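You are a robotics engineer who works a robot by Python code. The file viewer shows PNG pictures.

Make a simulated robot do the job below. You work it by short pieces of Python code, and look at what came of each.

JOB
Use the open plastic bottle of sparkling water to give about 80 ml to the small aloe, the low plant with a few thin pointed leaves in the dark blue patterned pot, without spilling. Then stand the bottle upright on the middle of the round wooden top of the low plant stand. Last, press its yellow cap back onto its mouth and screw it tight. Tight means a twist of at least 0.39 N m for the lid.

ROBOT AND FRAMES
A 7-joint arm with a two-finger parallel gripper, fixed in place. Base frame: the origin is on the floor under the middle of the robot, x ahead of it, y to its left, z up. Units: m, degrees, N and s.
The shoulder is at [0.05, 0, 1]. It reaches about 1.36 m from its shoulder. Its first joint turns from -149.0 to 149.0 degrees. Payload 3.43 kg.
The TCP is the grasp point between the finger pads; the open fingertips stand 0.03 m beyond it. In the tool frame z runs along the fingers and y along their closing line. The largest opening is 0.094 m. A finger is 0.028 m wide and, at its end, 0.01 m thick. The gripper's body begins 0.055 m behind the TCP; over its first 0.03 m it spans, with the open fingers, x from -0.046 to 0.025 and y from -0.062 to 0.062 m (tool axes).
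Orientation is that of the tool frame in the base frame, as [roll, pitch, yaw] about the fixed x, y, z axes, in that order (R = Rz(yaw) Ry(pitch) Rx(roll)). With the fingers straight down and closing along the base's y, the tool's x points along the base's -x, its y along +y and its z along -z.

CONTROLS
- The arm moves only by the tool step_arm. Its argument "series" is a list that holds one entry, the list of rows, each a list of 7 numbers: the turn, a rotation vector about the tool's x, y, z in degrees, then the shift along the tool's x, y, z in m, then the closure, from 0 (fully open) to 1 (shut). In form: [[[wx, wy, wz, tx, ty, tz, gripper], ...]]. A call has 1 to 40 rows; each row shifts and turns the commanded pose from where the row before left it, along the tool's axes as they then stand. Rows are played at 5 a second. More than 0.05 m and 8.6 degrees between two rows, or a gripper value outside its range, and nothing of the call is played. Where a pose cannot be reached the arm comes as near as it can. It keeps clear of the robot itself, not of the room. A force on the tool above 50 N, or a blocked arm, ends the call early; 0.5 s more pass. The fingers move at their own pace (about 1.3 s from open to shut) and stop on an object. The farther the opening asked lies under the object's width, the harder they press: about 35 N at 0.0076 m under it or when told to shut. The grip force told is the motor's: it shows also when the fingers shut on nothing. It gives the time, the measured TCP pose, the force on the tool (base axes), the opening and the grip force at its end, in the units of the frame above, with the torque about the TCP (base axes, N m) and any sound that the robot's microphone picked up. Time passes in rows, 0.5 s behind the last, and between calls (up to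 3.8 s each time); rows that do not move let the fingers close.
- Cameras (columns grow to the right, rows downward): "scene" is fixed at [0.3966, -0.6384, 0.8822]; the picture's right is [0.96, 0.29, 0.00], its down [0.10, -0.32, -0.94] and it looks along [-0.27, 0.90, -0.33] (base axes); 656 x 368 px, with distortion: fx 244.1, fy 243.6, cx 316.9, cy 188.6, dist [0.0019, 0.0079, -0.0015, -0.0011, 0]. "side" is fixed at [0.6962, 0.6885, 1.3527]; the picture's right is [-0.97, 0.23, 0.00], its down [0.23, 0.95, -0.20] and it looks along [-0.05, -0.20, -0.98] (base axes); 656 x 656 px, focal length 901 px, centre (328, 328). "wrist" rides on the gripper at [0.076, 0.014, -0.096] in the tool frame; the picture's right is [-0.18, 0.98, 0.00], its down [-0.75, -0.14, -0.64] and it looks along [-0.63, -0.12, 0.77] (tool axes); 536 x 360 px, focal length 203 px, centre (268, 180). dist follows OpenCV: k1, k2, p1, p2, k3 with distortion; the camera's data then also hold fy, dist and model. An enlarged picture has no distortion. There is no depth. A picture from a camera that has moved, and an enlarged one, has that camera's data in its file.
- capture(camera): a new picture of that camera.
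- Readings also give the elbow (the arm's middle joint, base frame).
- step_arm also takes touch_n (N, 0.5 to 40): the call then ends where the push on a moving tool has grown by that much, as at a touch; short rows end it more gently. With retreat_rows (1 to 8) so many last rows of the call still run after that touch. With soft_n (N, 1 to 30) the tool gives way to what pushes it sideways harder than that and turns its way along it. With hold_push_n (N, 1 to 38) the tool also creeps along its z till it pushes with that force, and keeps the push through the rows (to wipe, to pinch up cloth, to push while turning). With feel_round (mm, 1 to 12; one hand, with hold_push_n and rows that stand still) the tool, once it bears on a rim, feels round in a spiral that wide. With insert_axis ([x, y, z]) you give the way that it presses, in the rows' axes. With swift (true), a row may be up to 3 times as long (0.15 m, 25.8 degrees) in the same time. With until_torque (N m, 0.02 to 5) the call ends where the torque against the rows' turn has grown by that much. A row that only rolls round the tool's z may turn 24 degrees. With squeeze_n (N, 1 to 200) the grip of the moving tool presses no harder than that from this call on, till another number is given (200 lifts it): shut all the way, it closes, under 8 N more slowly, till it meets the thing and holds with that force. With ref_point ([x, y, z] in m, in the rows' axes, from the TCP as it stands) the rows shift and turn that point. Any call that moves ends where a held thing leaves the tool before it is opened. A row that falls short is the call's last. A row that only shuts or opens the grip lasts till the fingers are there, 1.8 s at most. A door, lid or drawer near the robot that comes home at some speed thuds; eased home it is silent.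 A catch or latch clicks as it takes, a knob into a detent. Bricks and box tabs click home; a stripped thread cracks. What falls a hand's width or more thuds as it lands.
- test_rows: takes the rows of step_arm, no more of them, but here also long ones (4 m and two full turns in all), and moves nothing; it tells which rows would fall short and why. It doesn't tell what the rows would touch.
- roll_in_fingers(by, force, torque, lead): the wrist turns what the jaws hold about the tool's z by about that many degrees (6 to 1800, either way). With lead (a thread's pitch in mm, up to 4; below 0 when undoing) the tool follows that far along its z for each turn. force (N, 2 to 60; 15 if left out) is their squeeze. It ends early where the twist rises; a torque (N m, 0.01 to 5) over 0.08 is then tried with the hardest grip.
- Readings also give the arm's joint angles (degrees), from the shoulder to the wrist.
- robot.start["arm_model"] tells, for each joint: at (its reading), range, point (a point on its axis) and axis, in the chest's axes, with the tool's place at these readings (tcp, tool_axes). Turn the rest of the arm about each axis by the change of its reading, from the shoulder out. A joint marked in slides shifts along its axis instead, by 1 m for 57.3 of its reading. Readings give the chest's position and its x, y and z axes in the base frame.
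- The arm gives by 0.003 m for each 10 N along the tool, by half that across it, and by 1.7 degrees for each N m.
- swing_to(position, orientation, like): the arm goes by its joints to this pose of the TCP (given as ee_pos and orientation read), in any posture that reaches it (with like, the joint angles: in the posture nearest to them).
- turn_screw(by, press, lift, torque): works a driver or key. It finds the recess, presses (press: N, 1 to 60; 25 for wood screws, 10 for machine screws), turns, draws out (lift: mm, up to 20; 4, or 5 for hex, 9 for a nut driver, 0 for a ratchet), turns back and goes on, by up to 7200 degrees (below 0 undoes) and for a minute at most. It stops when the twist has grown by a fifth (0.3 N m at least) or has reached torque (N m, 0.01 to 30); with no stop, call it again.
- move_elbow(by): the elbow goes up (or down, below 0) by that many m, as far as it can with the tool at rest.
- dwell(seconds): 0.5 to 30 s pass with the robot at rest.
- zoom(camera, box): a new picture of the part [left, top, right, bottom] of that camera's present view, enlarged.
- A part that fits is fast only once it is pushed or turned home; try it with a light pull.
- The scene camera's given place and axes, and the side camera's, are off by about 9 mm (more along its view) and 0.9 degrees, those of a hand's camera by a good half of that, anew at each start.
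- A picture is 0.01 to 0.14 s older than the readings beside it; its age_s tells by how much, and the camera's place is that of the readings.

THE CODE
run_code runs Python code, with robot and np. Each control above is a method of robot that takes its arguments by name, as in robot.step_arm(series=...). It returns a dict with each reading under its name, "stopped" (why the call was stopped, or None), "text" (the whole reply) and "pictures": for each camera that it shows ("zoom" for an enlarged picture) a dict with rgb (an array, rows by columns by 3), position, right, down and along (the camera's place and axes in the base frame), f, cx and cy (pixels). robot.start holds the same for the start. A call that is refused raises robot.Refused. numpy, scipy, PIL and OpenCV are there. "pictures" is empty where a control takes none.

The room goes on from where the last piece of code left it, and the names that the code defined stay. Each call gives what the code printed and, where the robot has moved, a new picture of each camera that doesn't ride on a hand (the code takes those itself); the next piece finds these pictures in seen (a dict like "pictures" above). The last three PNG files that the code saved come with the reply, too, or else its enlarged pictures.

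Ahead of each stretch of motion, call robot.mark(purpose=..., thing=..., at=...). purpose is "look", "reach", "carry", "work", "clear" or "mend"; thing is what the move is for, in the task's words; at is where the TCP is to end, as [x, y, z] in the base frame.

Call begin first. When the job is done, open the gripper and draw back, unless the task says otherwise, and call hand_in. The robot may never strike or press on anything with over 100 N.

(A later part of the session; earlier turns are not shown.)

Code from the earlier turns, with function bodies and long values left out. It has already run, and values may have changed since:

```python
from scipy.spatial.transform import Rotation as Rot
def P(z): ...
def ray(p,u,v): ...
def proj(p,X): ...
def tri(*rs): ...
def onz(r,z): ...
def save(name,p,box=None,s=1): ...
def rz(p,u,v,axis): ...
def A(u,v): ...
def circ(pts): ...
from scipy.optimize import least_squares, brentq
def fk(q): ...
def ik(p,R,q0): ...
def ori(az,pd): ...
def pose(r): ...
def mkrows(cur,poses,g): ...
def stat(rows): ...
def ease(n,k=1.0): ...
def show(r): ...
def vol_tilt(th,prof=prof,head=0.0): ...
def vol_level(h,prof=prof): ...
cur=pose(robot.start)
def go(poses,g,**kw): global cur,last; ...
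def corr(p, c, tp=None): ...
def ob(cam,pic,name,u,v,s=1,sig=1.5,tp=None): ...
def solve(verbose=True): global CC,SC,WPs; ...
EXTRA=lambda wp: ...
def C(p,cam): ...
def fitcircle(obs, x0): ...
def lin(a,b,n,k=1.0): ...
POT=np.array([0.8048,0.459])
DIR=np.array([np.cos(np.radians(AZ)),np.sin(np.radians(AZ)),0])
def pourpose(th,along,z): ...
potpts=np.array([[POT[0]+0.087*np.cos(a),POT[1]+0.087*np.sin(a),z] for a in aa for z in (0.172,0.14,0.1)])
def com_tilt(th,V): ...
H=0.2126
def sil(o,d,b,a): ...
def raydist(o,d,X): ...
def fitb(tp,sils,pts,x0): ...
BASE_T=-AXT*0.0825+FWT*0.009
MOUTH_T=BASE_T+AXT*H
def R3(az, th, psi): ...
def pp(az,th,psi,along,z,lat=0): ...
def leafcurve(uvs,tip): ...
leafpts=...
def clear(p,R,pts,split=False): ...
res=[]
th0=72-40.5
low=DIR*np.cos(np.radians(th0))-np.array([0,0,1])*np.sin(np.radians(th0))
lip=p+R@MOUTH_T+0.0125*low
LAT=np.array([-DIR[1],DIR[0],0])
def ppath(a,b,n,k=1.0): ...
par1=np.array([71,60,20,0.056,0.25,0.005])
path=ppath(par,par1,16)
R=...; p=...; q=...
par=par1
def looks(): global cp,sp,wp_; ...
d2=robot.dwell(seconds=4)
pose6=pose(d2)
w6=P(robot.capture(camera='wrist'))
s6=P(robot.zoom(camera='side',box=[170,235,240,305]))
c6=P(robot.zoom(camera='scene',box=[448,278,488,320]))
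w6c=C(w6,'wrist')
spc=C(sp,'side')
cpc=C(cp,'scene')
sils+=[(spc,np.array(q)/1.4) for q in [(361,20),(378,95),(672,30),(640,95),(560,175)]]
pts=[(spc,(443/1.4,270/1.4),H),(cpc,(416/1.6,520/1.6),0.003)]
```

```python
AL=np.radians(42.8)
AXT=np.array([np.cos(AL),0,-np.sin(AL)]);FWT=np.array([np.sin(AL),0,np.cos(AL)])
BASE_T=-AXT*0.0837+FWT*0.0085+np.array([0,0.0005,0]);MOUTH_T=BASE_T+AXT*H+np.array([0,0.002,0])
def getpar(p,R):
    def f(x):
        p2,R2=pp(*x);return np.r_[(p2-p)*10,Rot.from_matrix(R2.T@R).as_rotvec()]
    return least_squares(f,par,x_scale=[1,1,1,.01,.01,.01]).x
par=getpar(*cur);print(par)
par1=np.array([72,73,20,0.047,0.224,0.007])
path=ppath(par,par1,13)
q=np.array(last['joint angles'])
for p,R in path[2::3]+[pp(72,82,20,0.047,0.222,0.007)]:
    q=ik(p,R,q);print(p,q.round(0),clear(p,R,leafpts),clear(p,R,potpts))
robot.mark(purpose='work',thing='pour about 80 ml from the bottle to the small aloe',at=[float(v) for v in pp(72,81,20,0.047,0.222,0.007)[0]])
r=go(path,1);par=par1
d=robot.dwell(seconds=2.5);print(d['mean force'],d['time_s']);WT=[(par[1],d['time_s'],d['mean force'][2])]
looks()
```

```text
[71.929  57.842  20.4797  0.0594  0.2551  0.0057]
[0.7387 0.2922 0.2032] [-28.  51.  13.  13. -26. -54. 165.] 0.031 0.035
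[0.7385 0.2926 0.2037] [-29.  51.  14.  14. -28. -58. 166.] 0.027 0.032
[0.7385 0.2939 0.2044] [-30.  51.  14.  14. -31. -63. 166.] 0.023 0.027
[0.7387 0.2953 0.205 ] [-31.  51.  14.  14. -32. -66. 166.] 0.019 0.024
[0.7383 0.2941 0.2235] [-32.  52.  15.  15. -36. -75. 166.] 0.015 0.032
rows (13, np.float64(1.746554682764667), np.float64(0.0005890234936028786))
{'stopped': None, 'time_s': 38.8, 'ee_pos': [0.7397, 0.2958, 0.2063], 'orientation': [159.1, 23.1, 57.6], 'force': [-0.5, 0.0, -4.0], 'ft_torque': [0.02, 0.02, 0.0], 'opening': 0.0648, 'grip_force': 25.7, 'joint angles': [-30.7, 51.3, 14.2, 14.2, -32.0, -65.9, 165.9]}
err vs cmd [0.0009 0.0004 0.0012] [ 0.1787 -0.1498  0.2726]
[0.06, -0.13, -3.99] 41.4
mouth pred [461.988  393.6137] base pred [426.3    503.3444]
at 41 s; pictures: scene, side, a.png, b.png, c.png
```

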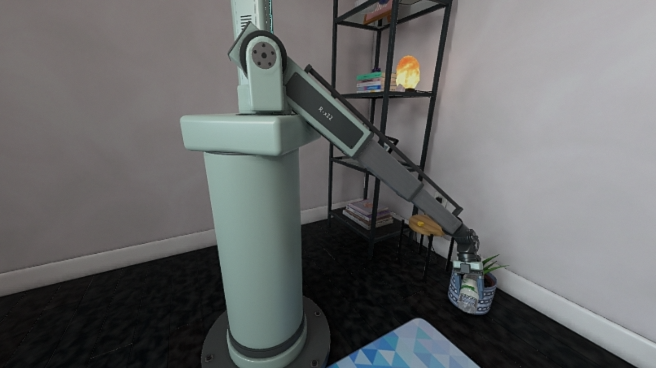

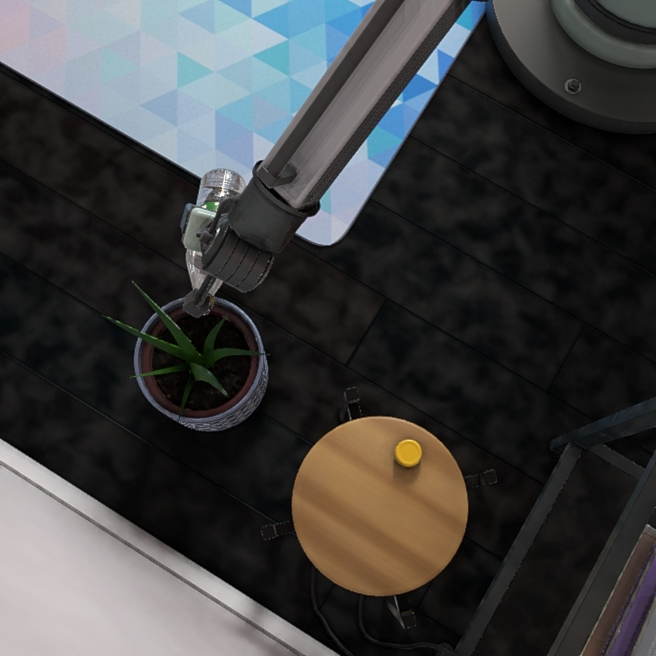

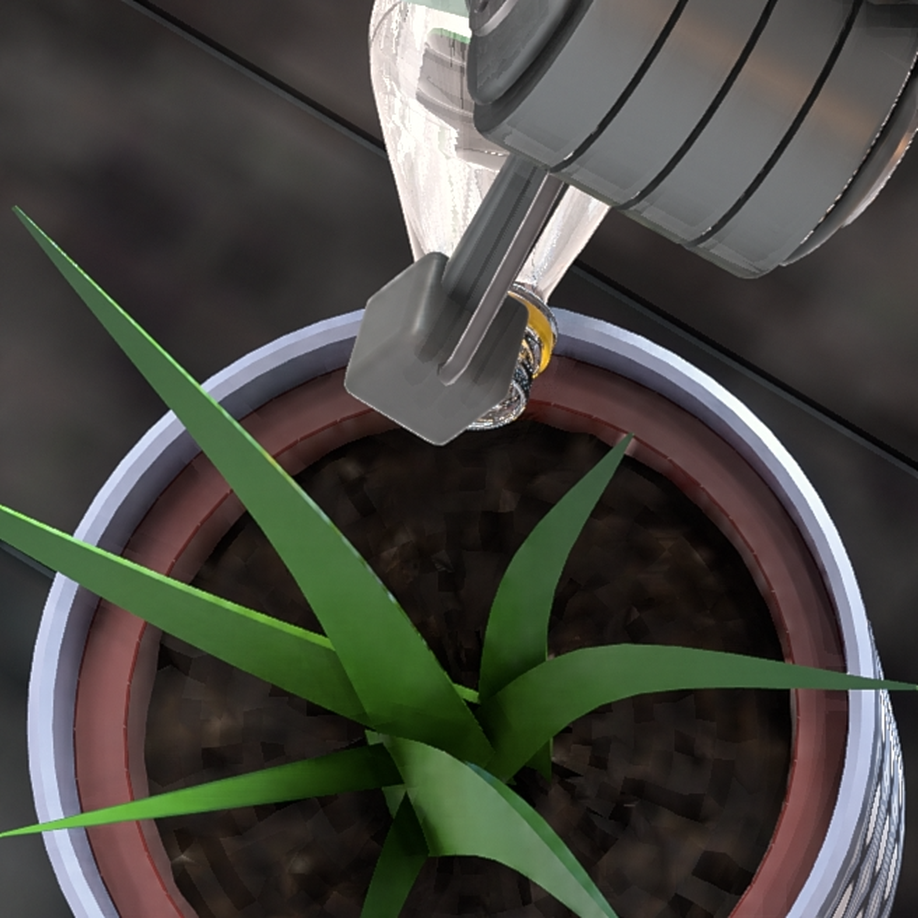

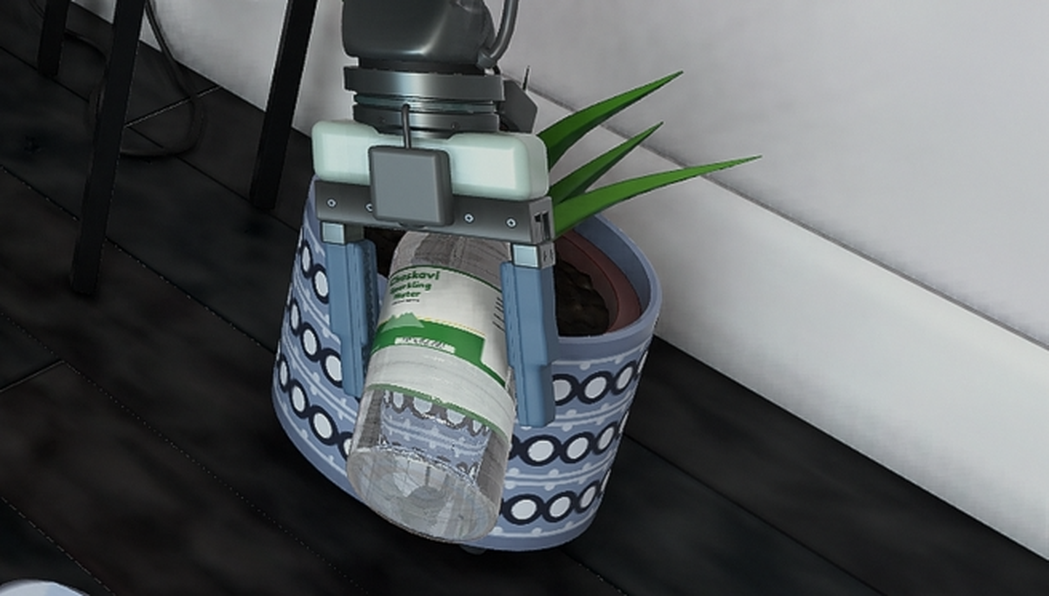

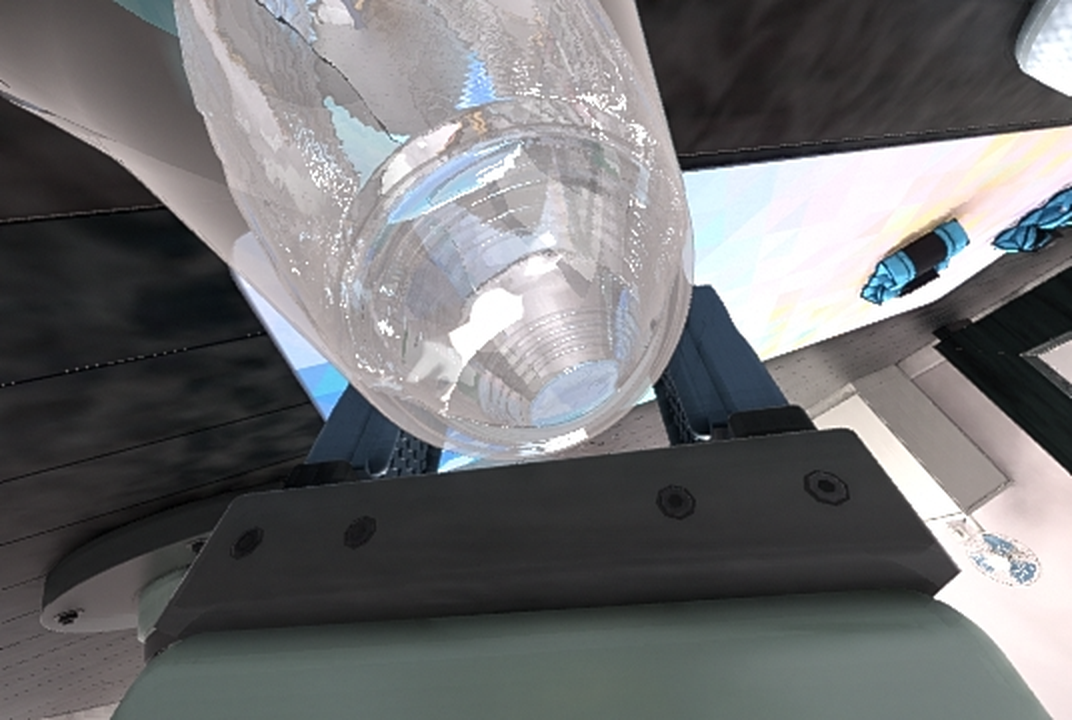

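```python
def tilt(th,n,hold,along=0.045,z=0.222):
    global par
    par1=np.array([72,th,20,along,z,0.007])
    r=go(ppath(par,par1,n,0.5),1);par=par1
    d=robot.dwell(seconds=hold);WT.append((th,d['time_s'],d['mean force'][2]));print(d['mean force'],d['time_s'],[l for l in (r['text']+d['text']).split('\n') if 'sound' in l])
    return d
d=tilt(77,8,2.5)
looks()
```

```text
rows (8, np.float64(0.6171875000000032), np.float64(0.0010999905828452242))
{'stopped': None, 'time_s': 43.3, 'ee_pos': [0.7411, 0.2966, 0.2129], 'orientation': [158.0, 27.0, 57.1], 'force': [-0.5, 0.4, -4.2], 'ft_torque': [0.02, 0.0, -0.06], 'opening': 0.0648, 'grip_force': 25.6, 'joint angles': [-31.3, 51.7, 14.4, 14.4, -33.6, -69.9, 165.8]}
err vs cmd [0.002  0.0003 0.0008] [ 0.1672 -0.104   0.2433]
[-0.08, -0.06, -4.07] 46.0 []
mouth pred [455.8397 411.3401] base pred [433.8718 484.9817]
at 46 s; pictures: scene, side, a.png, b.png, c.png
```

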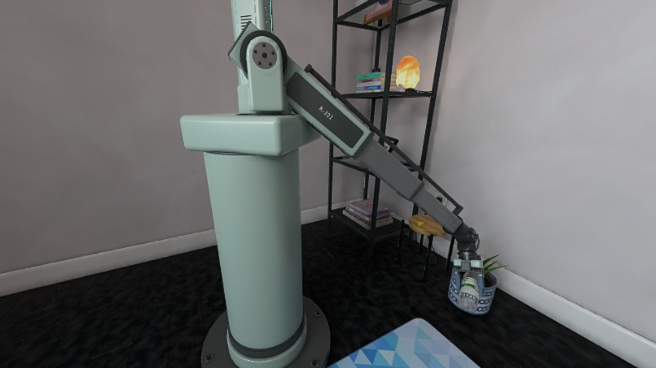

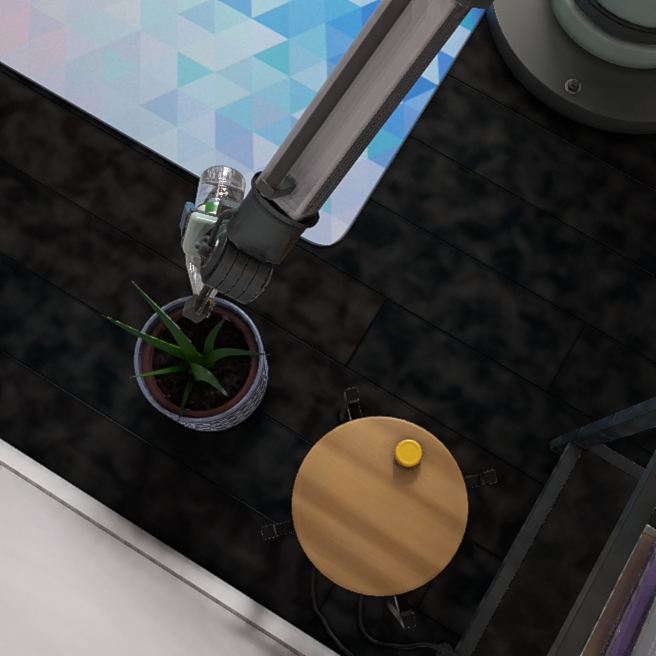

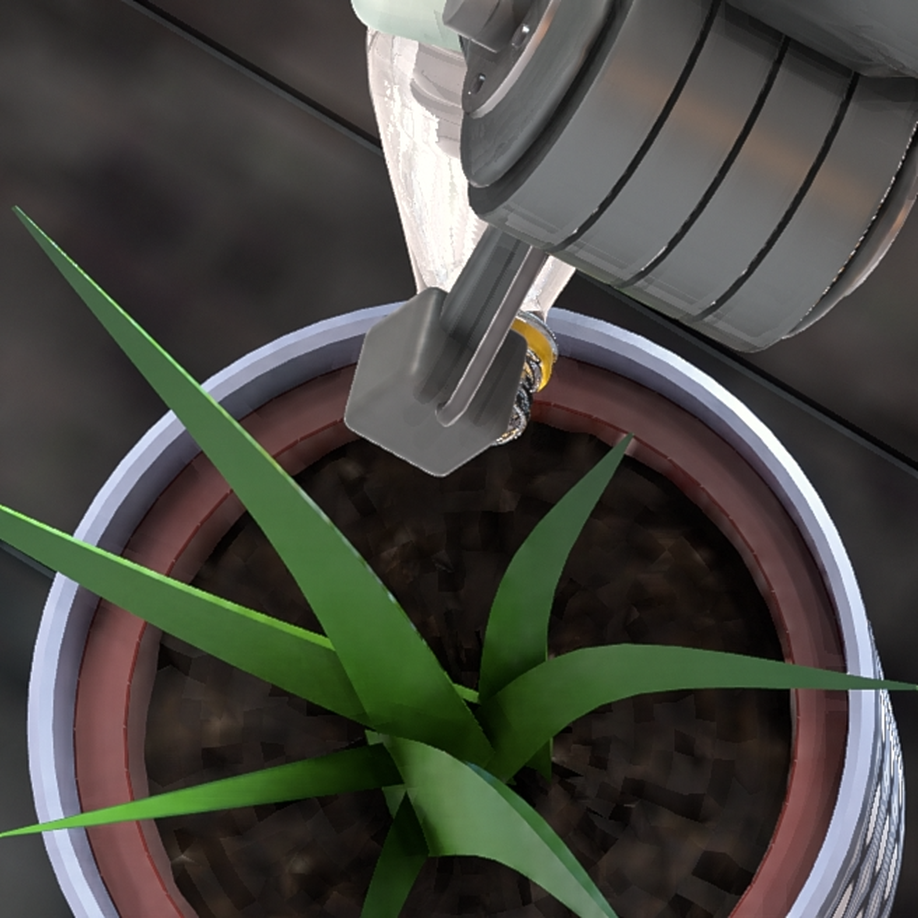

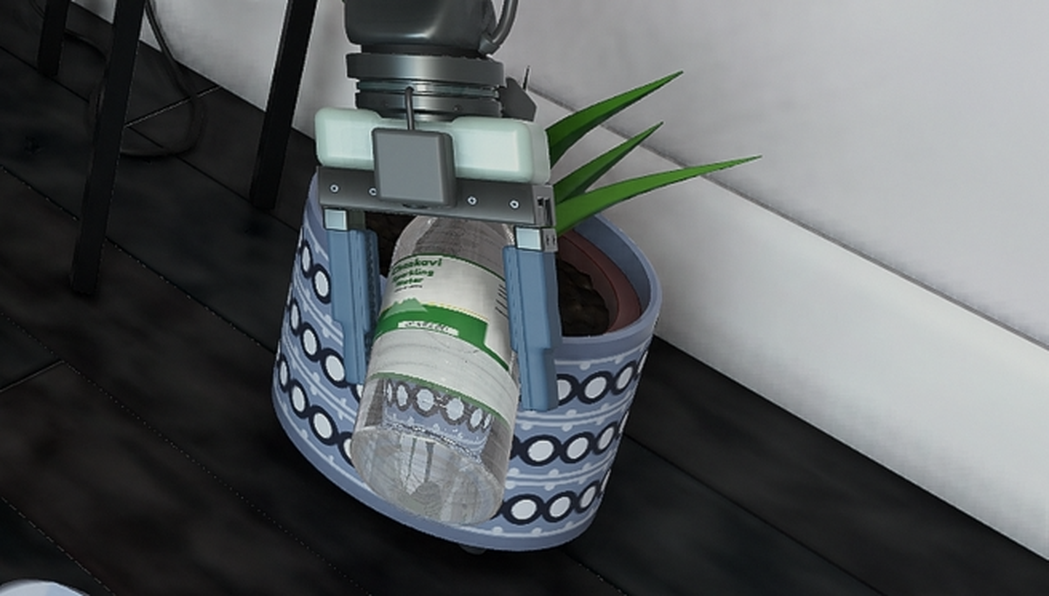

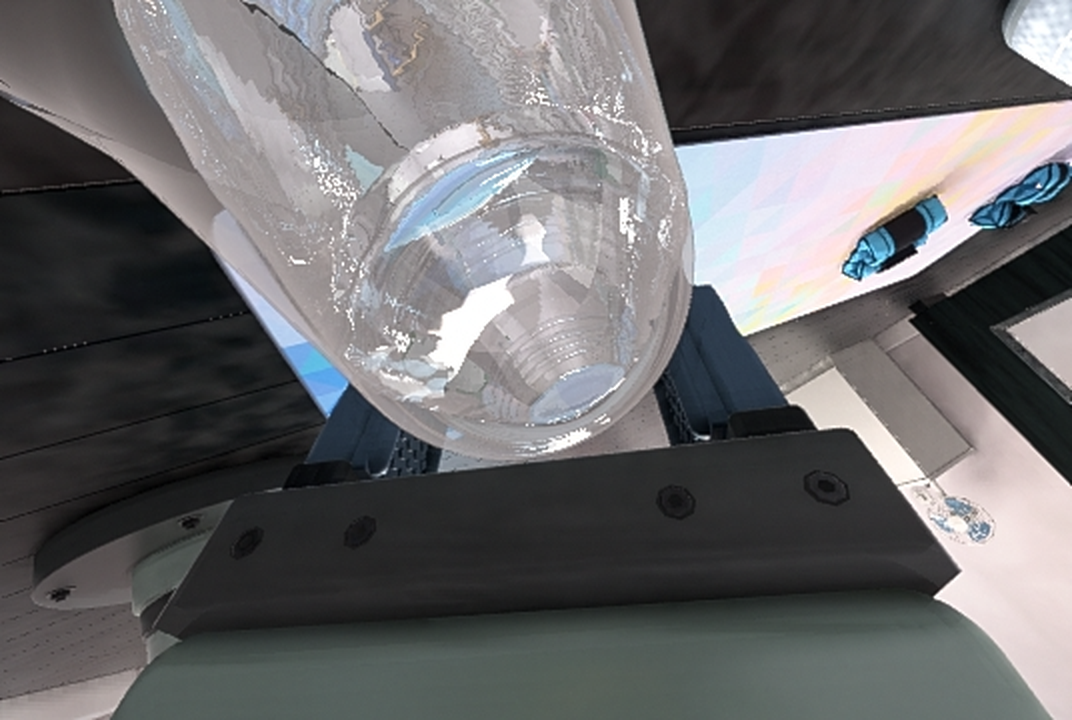

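```python
d=tilt(79.5,6,2.5)
looks()
```

```text
rows (6, np.float64(0.5092592592592624), np.float64(0.0011589040759432253))
{'stopped': None, 'time_s': 47.4, 'ee_pos': [0.7385, 0.2956, 0.2191], 'orientation': [157.1, 29.4, 56.6], 'force': [1.0, 0.7, -3.7], 'ft_torque': [0.01, 0.0, 0.04], 'opening': 0.0648, 'grip_force': 25.4, 'joint angles': [-31.6, 51.9, 14.5, 14.5, -34.6, -72.5, 165.8]}
err vs cmd [-0.0005 -0.0004  0.0013] [ 0.1042 -0.2196  0.1738]
[-0.15, 0.08, -4.01] 50.0 []
mouth pred [466.5157 406.9314] base pred [432.0516 470.1182]
at 50 s; pictures: scene, side, a.png, b.png, c.png
```

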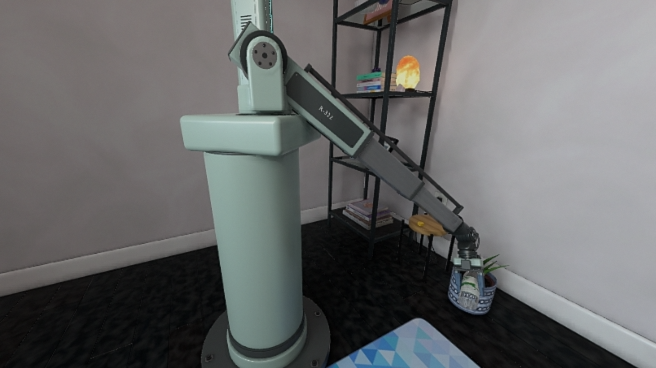

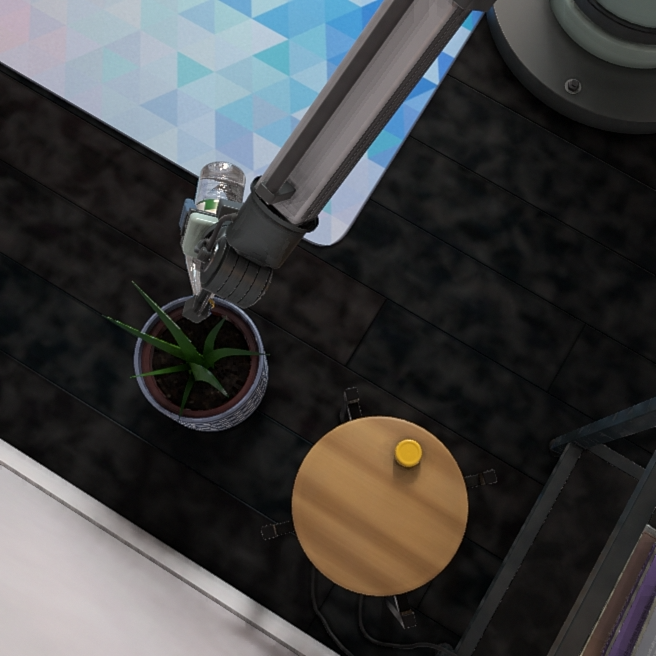

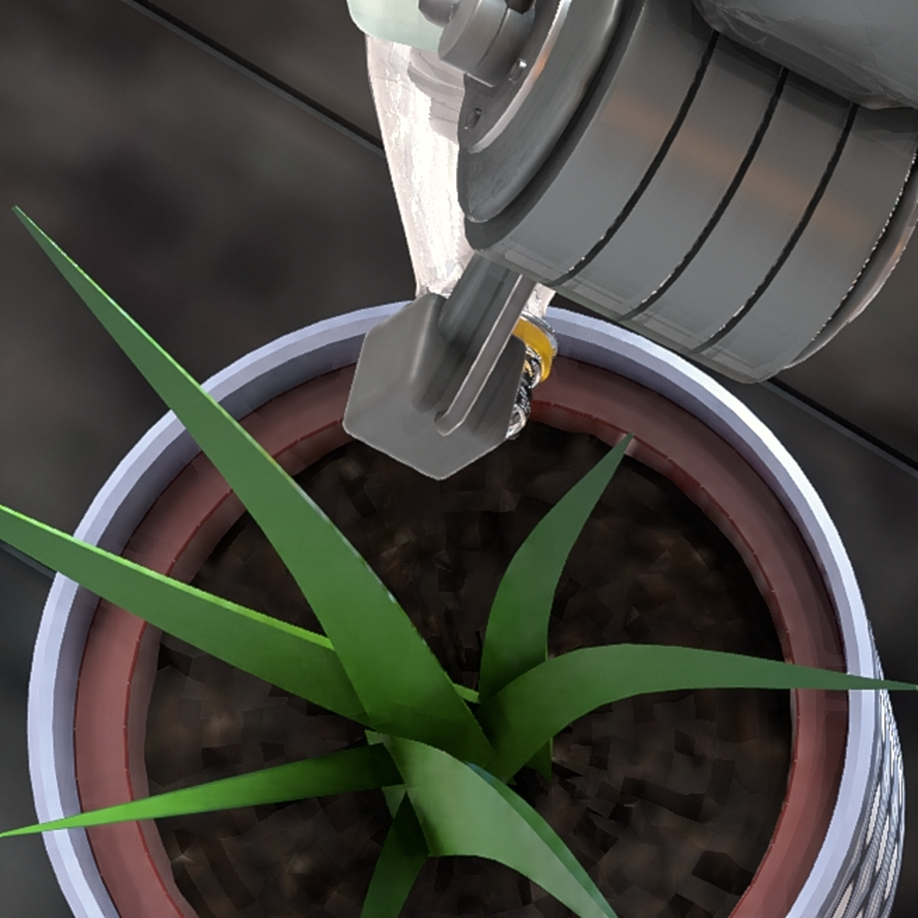

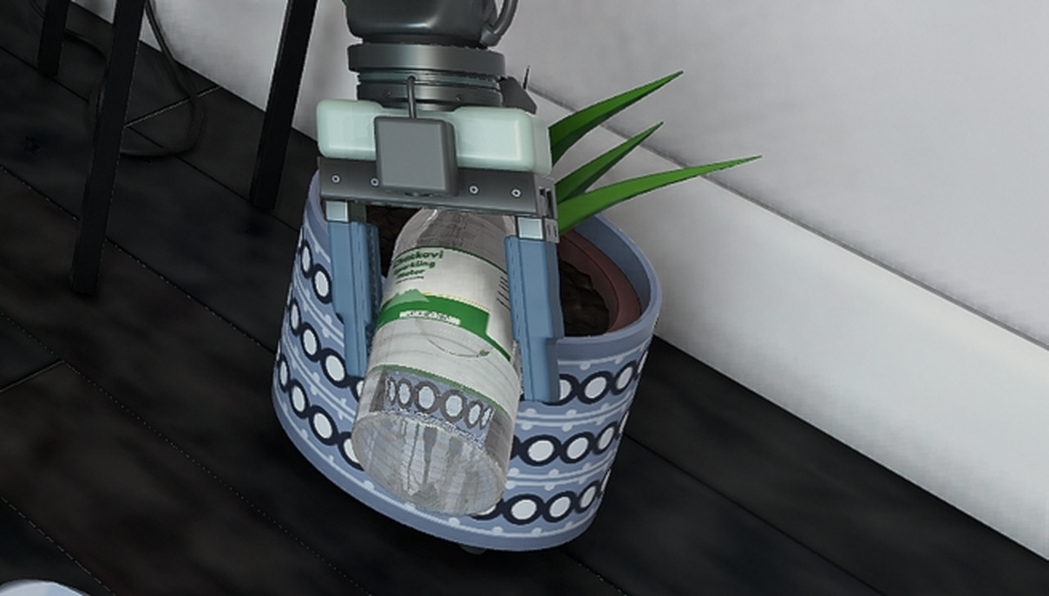

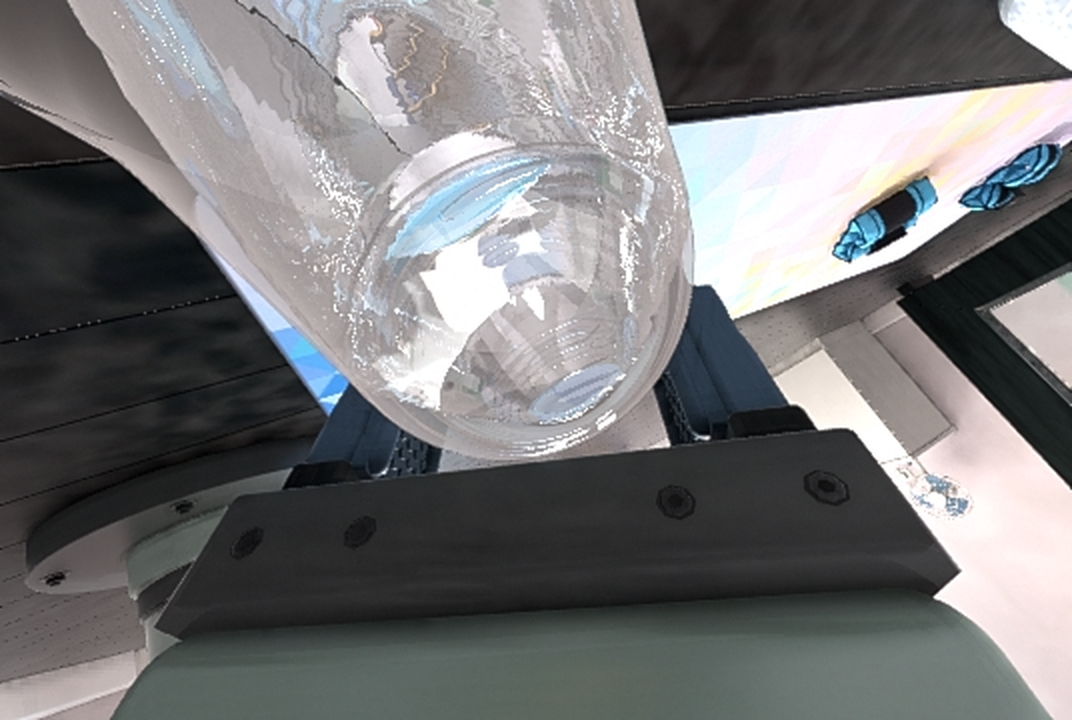

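```python
pose7=pose(d)
s7=P(robot.zoom(camera='side',box=[175,152,265,242]));save('a.png',s7,None,1.4)
c7=P(robot.zoom(camera='scene',box=[450,270,490,314]));save('b.png',c7,None,2)
s7b=P(robot.zoom(camera='side',box=[175,280,235,350]));save('c.png',s7b,None,1.2)
p,R=pose7;a=R@AXT;b=p+R@BASE_T;up=np.array([0,0,1])-a*a[2];up/=np.linalg.norm(up)
print('tilt',np.degrees(np.arccos(a[2])))
for s in (0,0.02,0.04,0.06,0.08): print(s,proj(C(s7,'side'),b+a*s+up*0.0315)*1.4,proj(C(c7,'scene'),b+a*s+up*0.0315)*2)
print('base',proj(C(s7,'side'),b)*1.4,proj(C(c7,'scene'),b)*2)
```

```text
tilt 79.33335805576186
0 [451.4351  29.5028] [652.4859 479.8272]
0.02 [433.9484 162.455 ] [663.0465 410.7656]
0.04 [416.2379 297.1091] [673.2793 343.848 ]
0.06 [398.2992 433.4979] [683.1992 278.9762]
0.08 [380.1279 571.6552] [692.8204 216.0579]
base [472.9687 161.1204] [625.768  577.5804]
at 50 s; pictures: a.png, b.png, c.png
```

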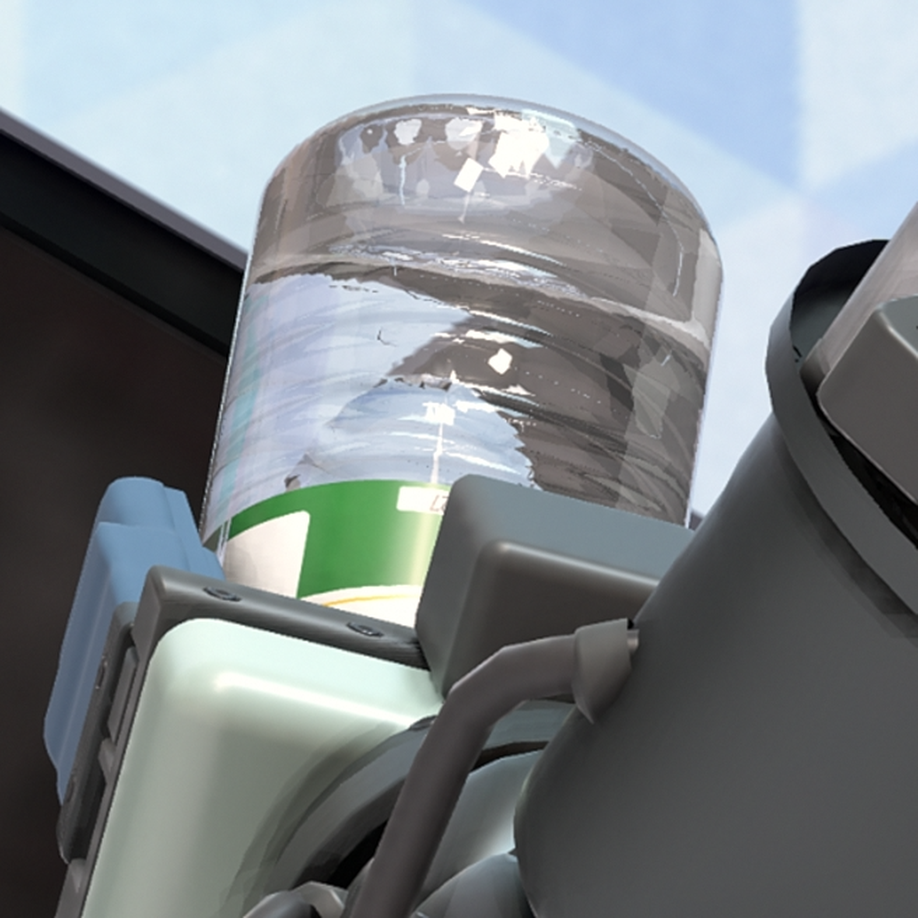

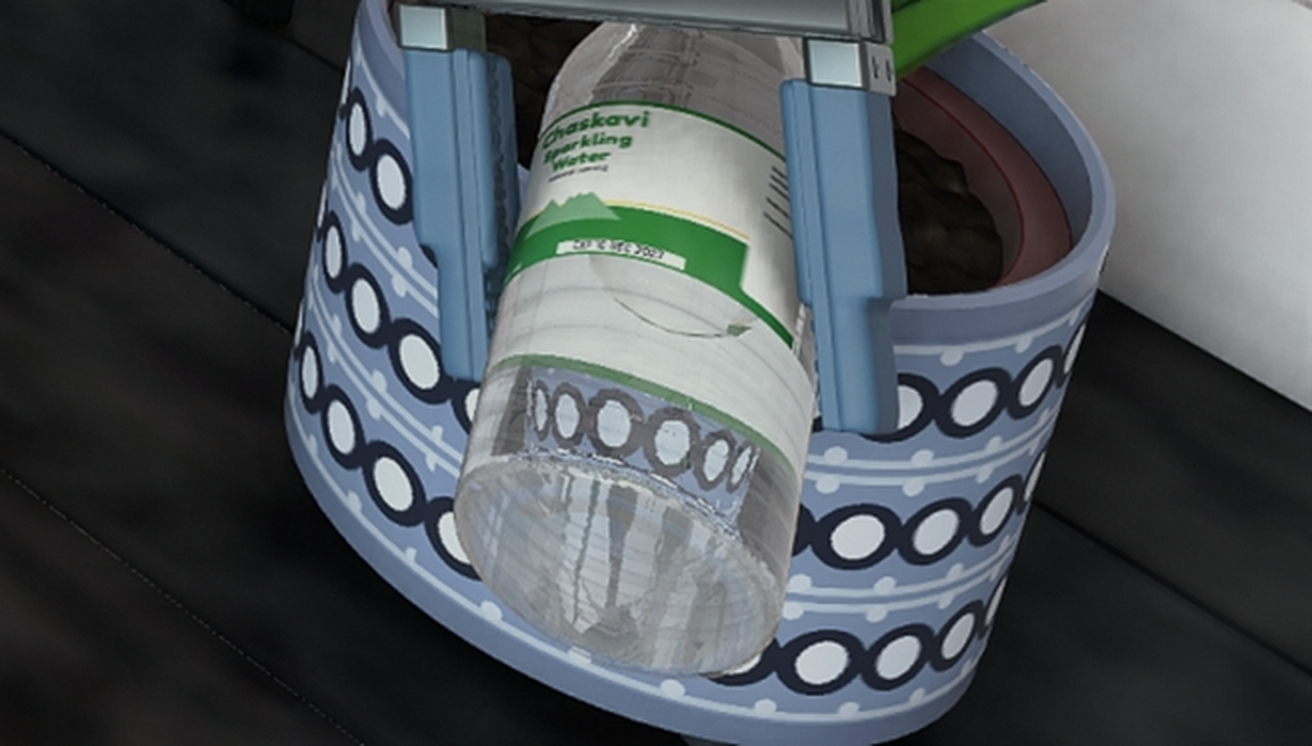

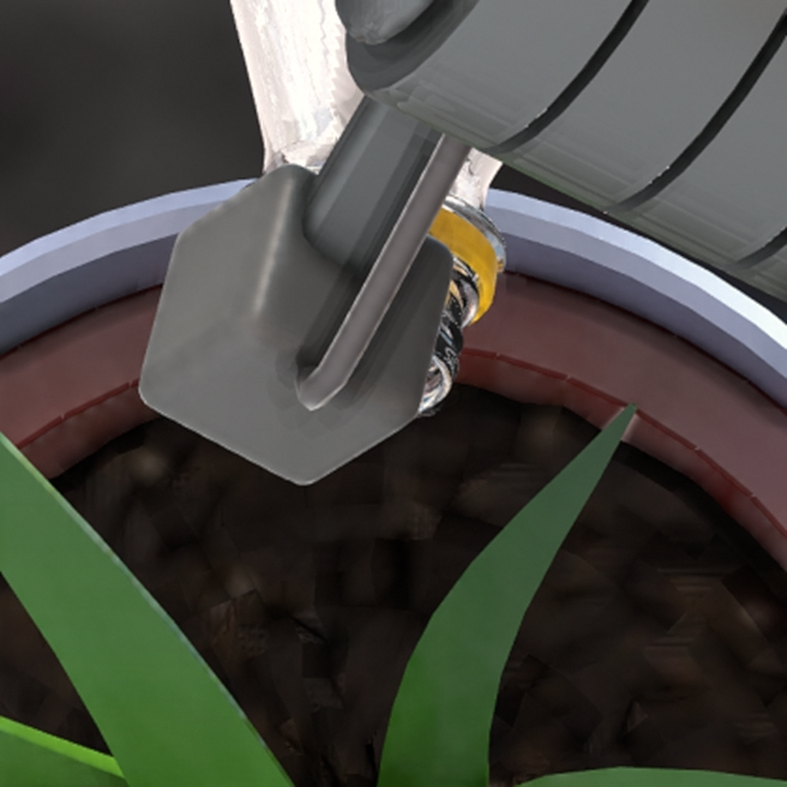

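```python
def bub():
    global s7,c7,s7b
    s7=P(robot.zoom(camera='side',box=[175,145,265,235]));save('a.png',s7,None,1.2)
    c7=P(robot.zoom(camera='scene',box=[450,266,490,310]));save('b.png',c7,None,1.6)
    s7b=P(robot.zoom(camera='side',box=[160,280,250,370]));save('c.png',s7b,None,1.2)
d=tilt(81.5,5,2.5)
bub()
```

```text
rows (5, np.float64(0.49600000000000993), np.float64(0.0011287306189575563))
{'stopped': None, 'time_s': 51.5, 'ee_pos': [0.7391, 0.2959, 0.2222], 'orientation': [156.5, 31.5, 56.0], 'force': [-0.3, 0.7, -4.5], 'ft_torque': [-0.01, -0.03, 0.03], 'opening': 0.0648, 'grip_force': 25.5, 'joint angles': [-31.9, 52.0, 14.6, 14.6, -35.5, -74.5, 165.7]}
err vs cmd [ 0.0002 -0.0001 -0.0002] [-0.0279 -0.1019 -0.117 ]
[0.0, 0.15, -4.19] 54.1 []
at 56 s; pictures: scene, side, a.png, b.png, c.png
```

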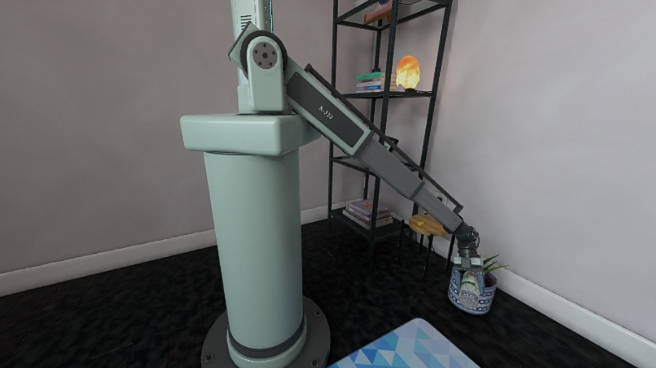

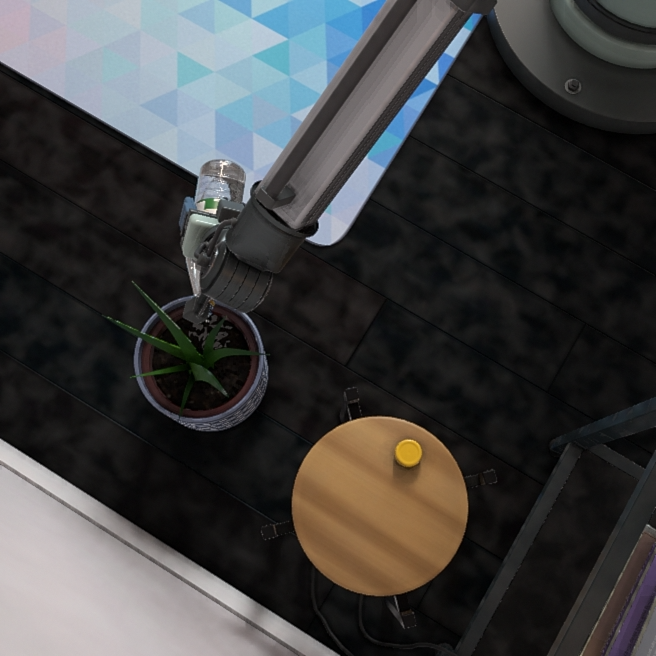

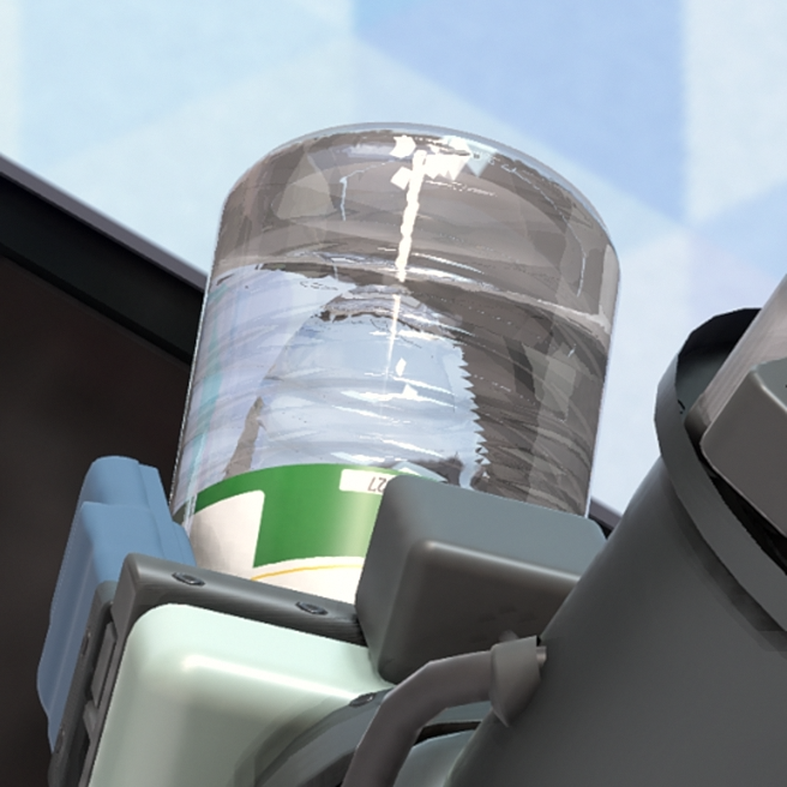

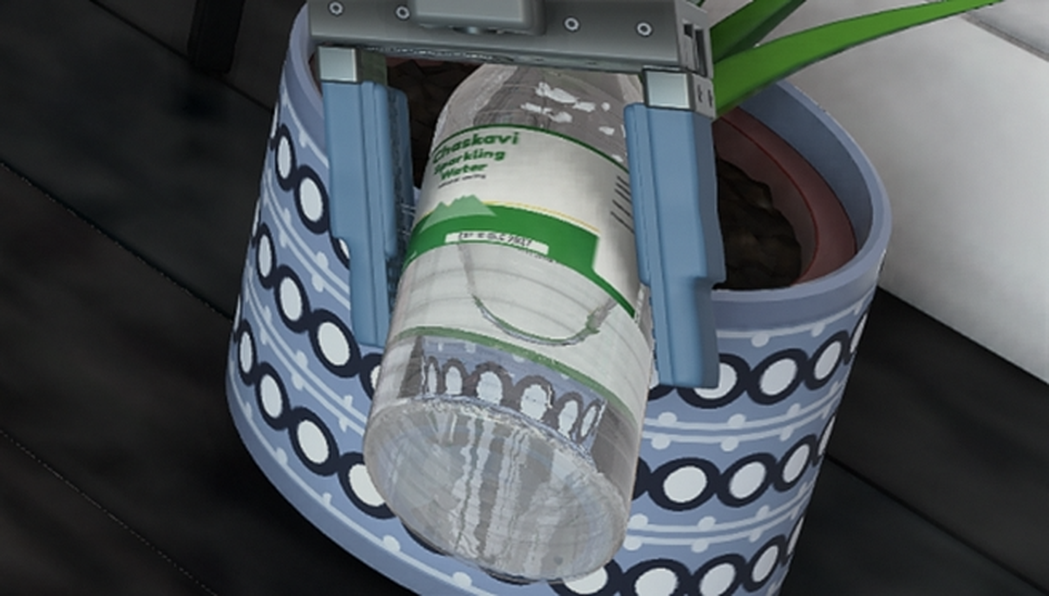

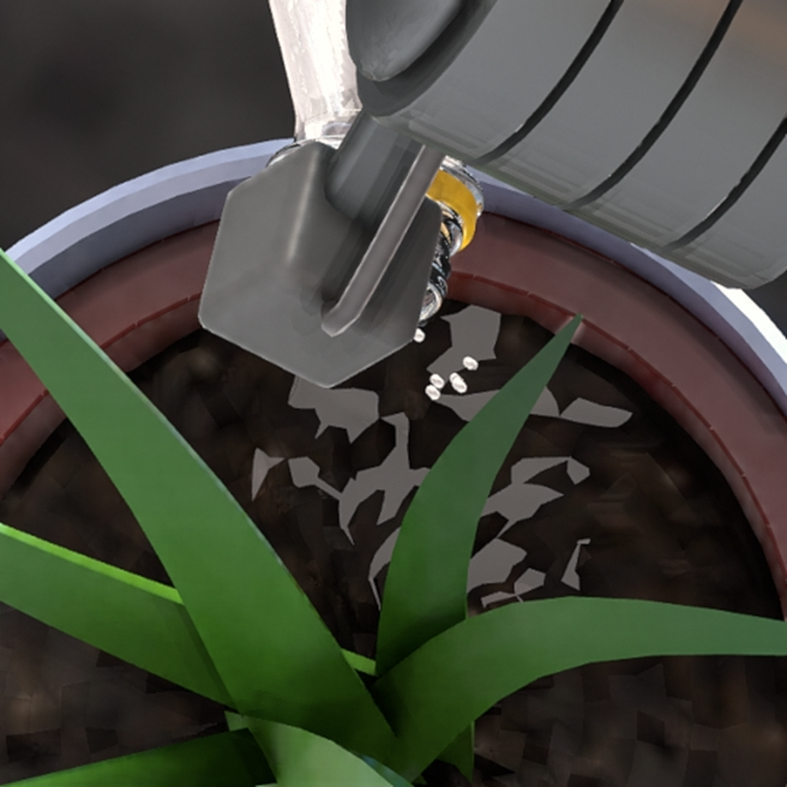

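```python
d=tilt(84,8,3,along=0.043)
s7b=P(robot.zoom(camera='side',box=[140,280,270,410]));save('d.png',s7b,None,1.2)
d=robot.dwell(seconds=4);WT.append((84,d['time_s'],d['mean force'][2]));print(d['mean force'],d['time_s'])
c7=P(robot.zoom(camera='scene',box=[450,262,490,306]));save('b.png',c7,None,1.6)
s7b=P(robot.zoom(camera='side',box=[140,280,270,410]));save('c.png',s7b,None,1.2)
```

```text
rows (8, np.float64(0.3857421875000003), np.float64(0.0009385922185003762))
{'stopped': None, 'time_s': 61.5, 'ee_pos': [0.7392, 0.2986, 0.2288], 'orientation': [155.9, 34.0, 55.8], 'force': [0.1, -0.1, -4.4], 'ft_torque': [0.05, -0.04, 0.01], 'opening': 0.0648, 'grip_force': 25.4, 'joint angles': [-32.3, 52.4, 14.7, 14.7, -36.4, -77.2, 165.3]}
err vs cmd [-0.0004  0.0006  0.0007] [-0.0041  0.107   0.0078]
[-0.13, -0.09, -3.87] 64.7 []
[0.12, 0.04, -3.76] 69.4
at 70 s; pictures: scene, side, d.png, b.png, c.png
```

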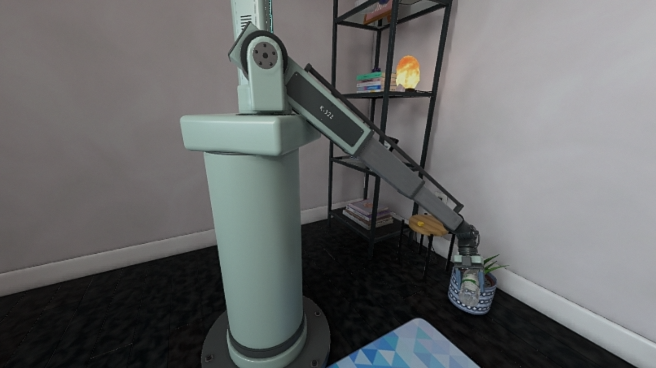

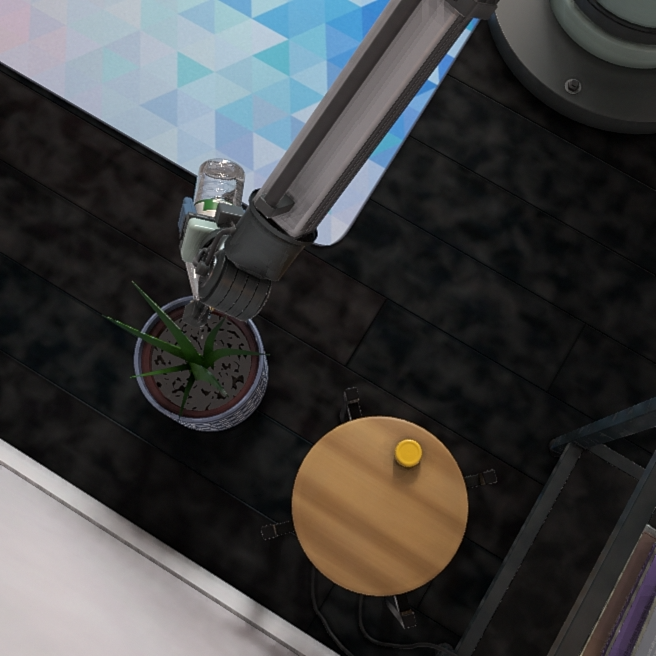

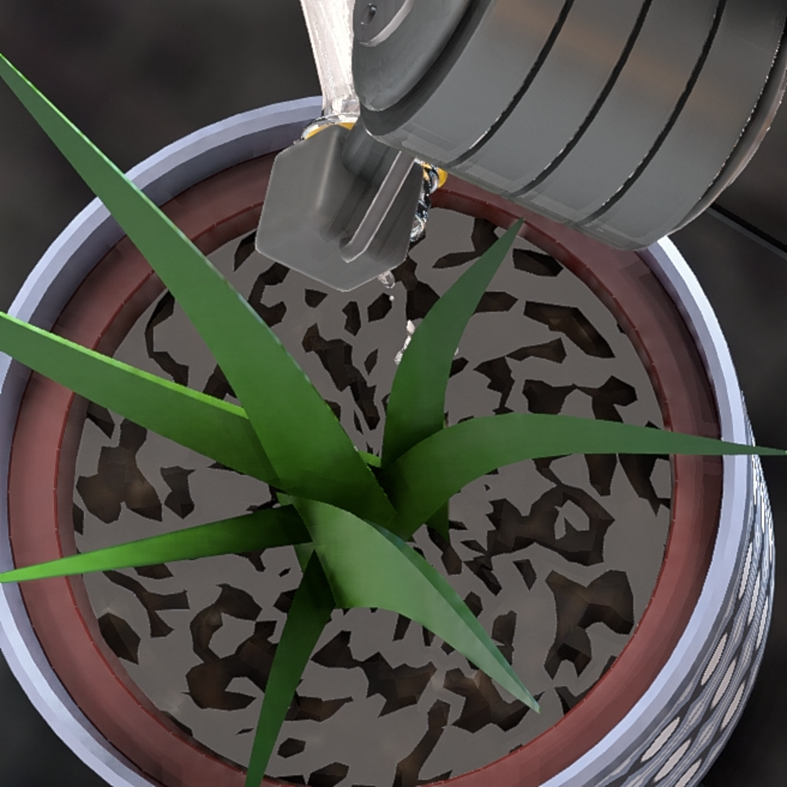

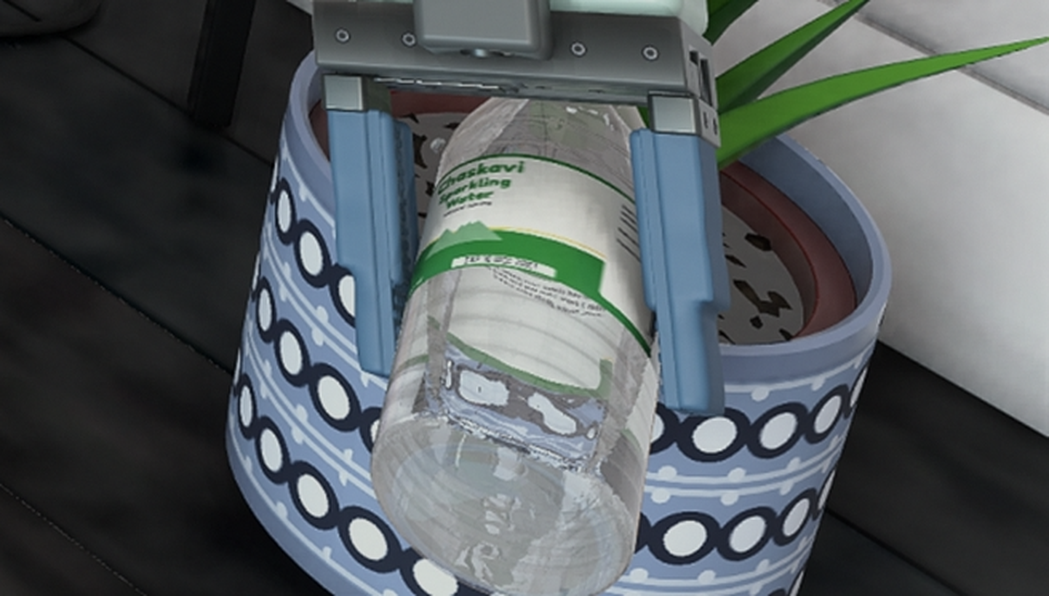

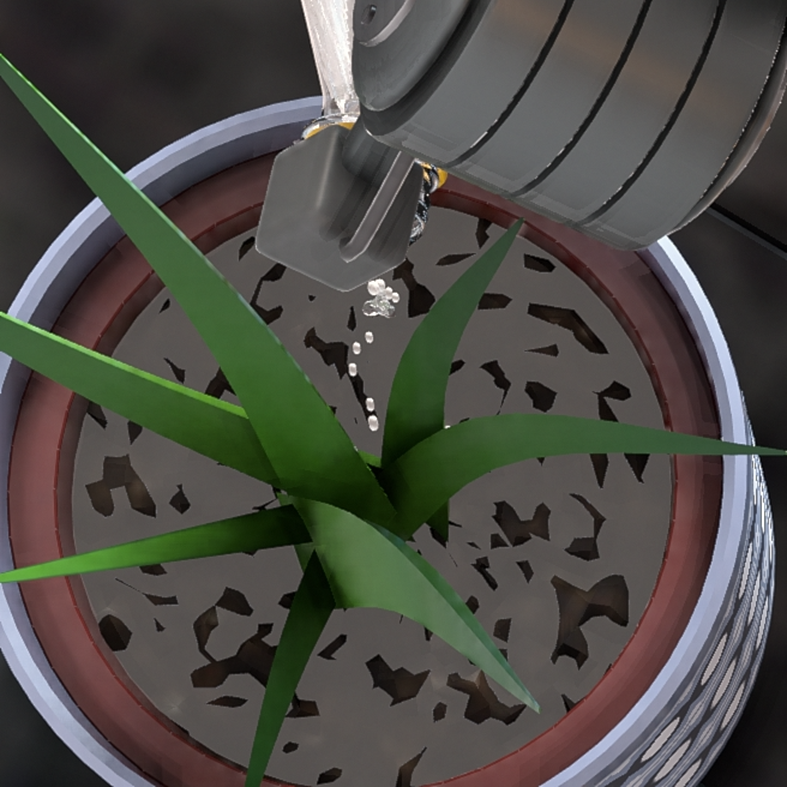

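```python
W0=4.08
d=tilt(85.5,4,2.5,along=0.043)
ests=[]
for i in range(6):
    ts=np.array([w[1] for w in WT if w[0]==85.5]);v=np.array([(W0+w[2])/9.81*1000 for w in WT if w[0]==85.5])
    # prior trend: about 48 ml at the start of this tilt, easing toward about 88 ml
    t0=ts[0]-2.5;f=lambda t:88-42*np.exp(-(t-t0)/9.0)
    off=(v-f(ts-1.25)).sum()/(len(v)+0.8);now=f(ts[-1]+0.7)+off
    print('ml',v.round(0),'now',round(now,1))
    if now>=76: break
    d=robot.dwell(seconds=2.5);WT.append((85.5,d['time_s'],d['mean force'][2]))
par1=np.array([72,73,20,0.045,0.224,0.007]);r=go(ppath(par,par1,7,0.8),1);par=par1
d=robot.dwell(seconds=8);print(d['mean force'],d['time_s'],'poured',(W0+d['mean force'][2])/9.81*1000)
pose8=pose(d)
s8=P(robot.zoom(camera='side',box=[175,152,265,242]));save('a.png',s8,None,1.2)
c8=P(robot.zoom(camera='scene',box=[450,270,490,314]));save('b.png',c8,None,1.6)
s7b=P(robot.zoom(camera='side',box=[110,260,300,450]));save('c.png',s7b,None,1.2)
```

```text
rows (4, np.float64(0.44531250000002354), np.float64(0.0010133833833610704))
{'stopped': None, 'time_s': 75.5, 'ee_pos': [0.7391, 0.2981, 0.2306], 'orientation': [155.6, 35.4, 55.7], 'force': [-0.1, -0.4, -3.5], 'ft_torque': [0.02, 0.02, -0.02], 'opening': 0.0644, 'grip_force': 25.3, 'joint angles': [-32.4, 52.5, 14.8, 14.8, -36.9, -78.6, 164.9]}
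err vs cmd [-0.0006 -0.0001 -0.0009] [0.1267 0.2285 0.0741]
[-0.22, -0.02, -3.36] 78.2 []
ml [73.] now 70.8
ml [73. 74.] now 78.7
rows (7, np.float64(2.485422740524756), np.float64(0.005257623157868968))
{'stopped': None, 'time_s': 82.7, 'ee_pos': [0.7397, 0.297, 0.2041], 'orientation': [159.2, 23.2, 57.3], 'force': [-0.3, -0.2, -3.5], 'ft_torque': [0.04, 0.0, 0.0], 'opening': 0.0644, 'grip_force': 24.7, 'joint angles': [-30.8, 51.3, 14.2, 14.2, -31.9, -66.2, 166.1]}
err vs cmd [ 0.0003 -0.0003 -0.001 ] [ 0.1438 -0.019  -0.0669]
[-0.04, -0.01, -3.24] 90.8 poured 85.6269113149847
at 91 s; pictures: scene, side, a.png, b.png, c.png
```

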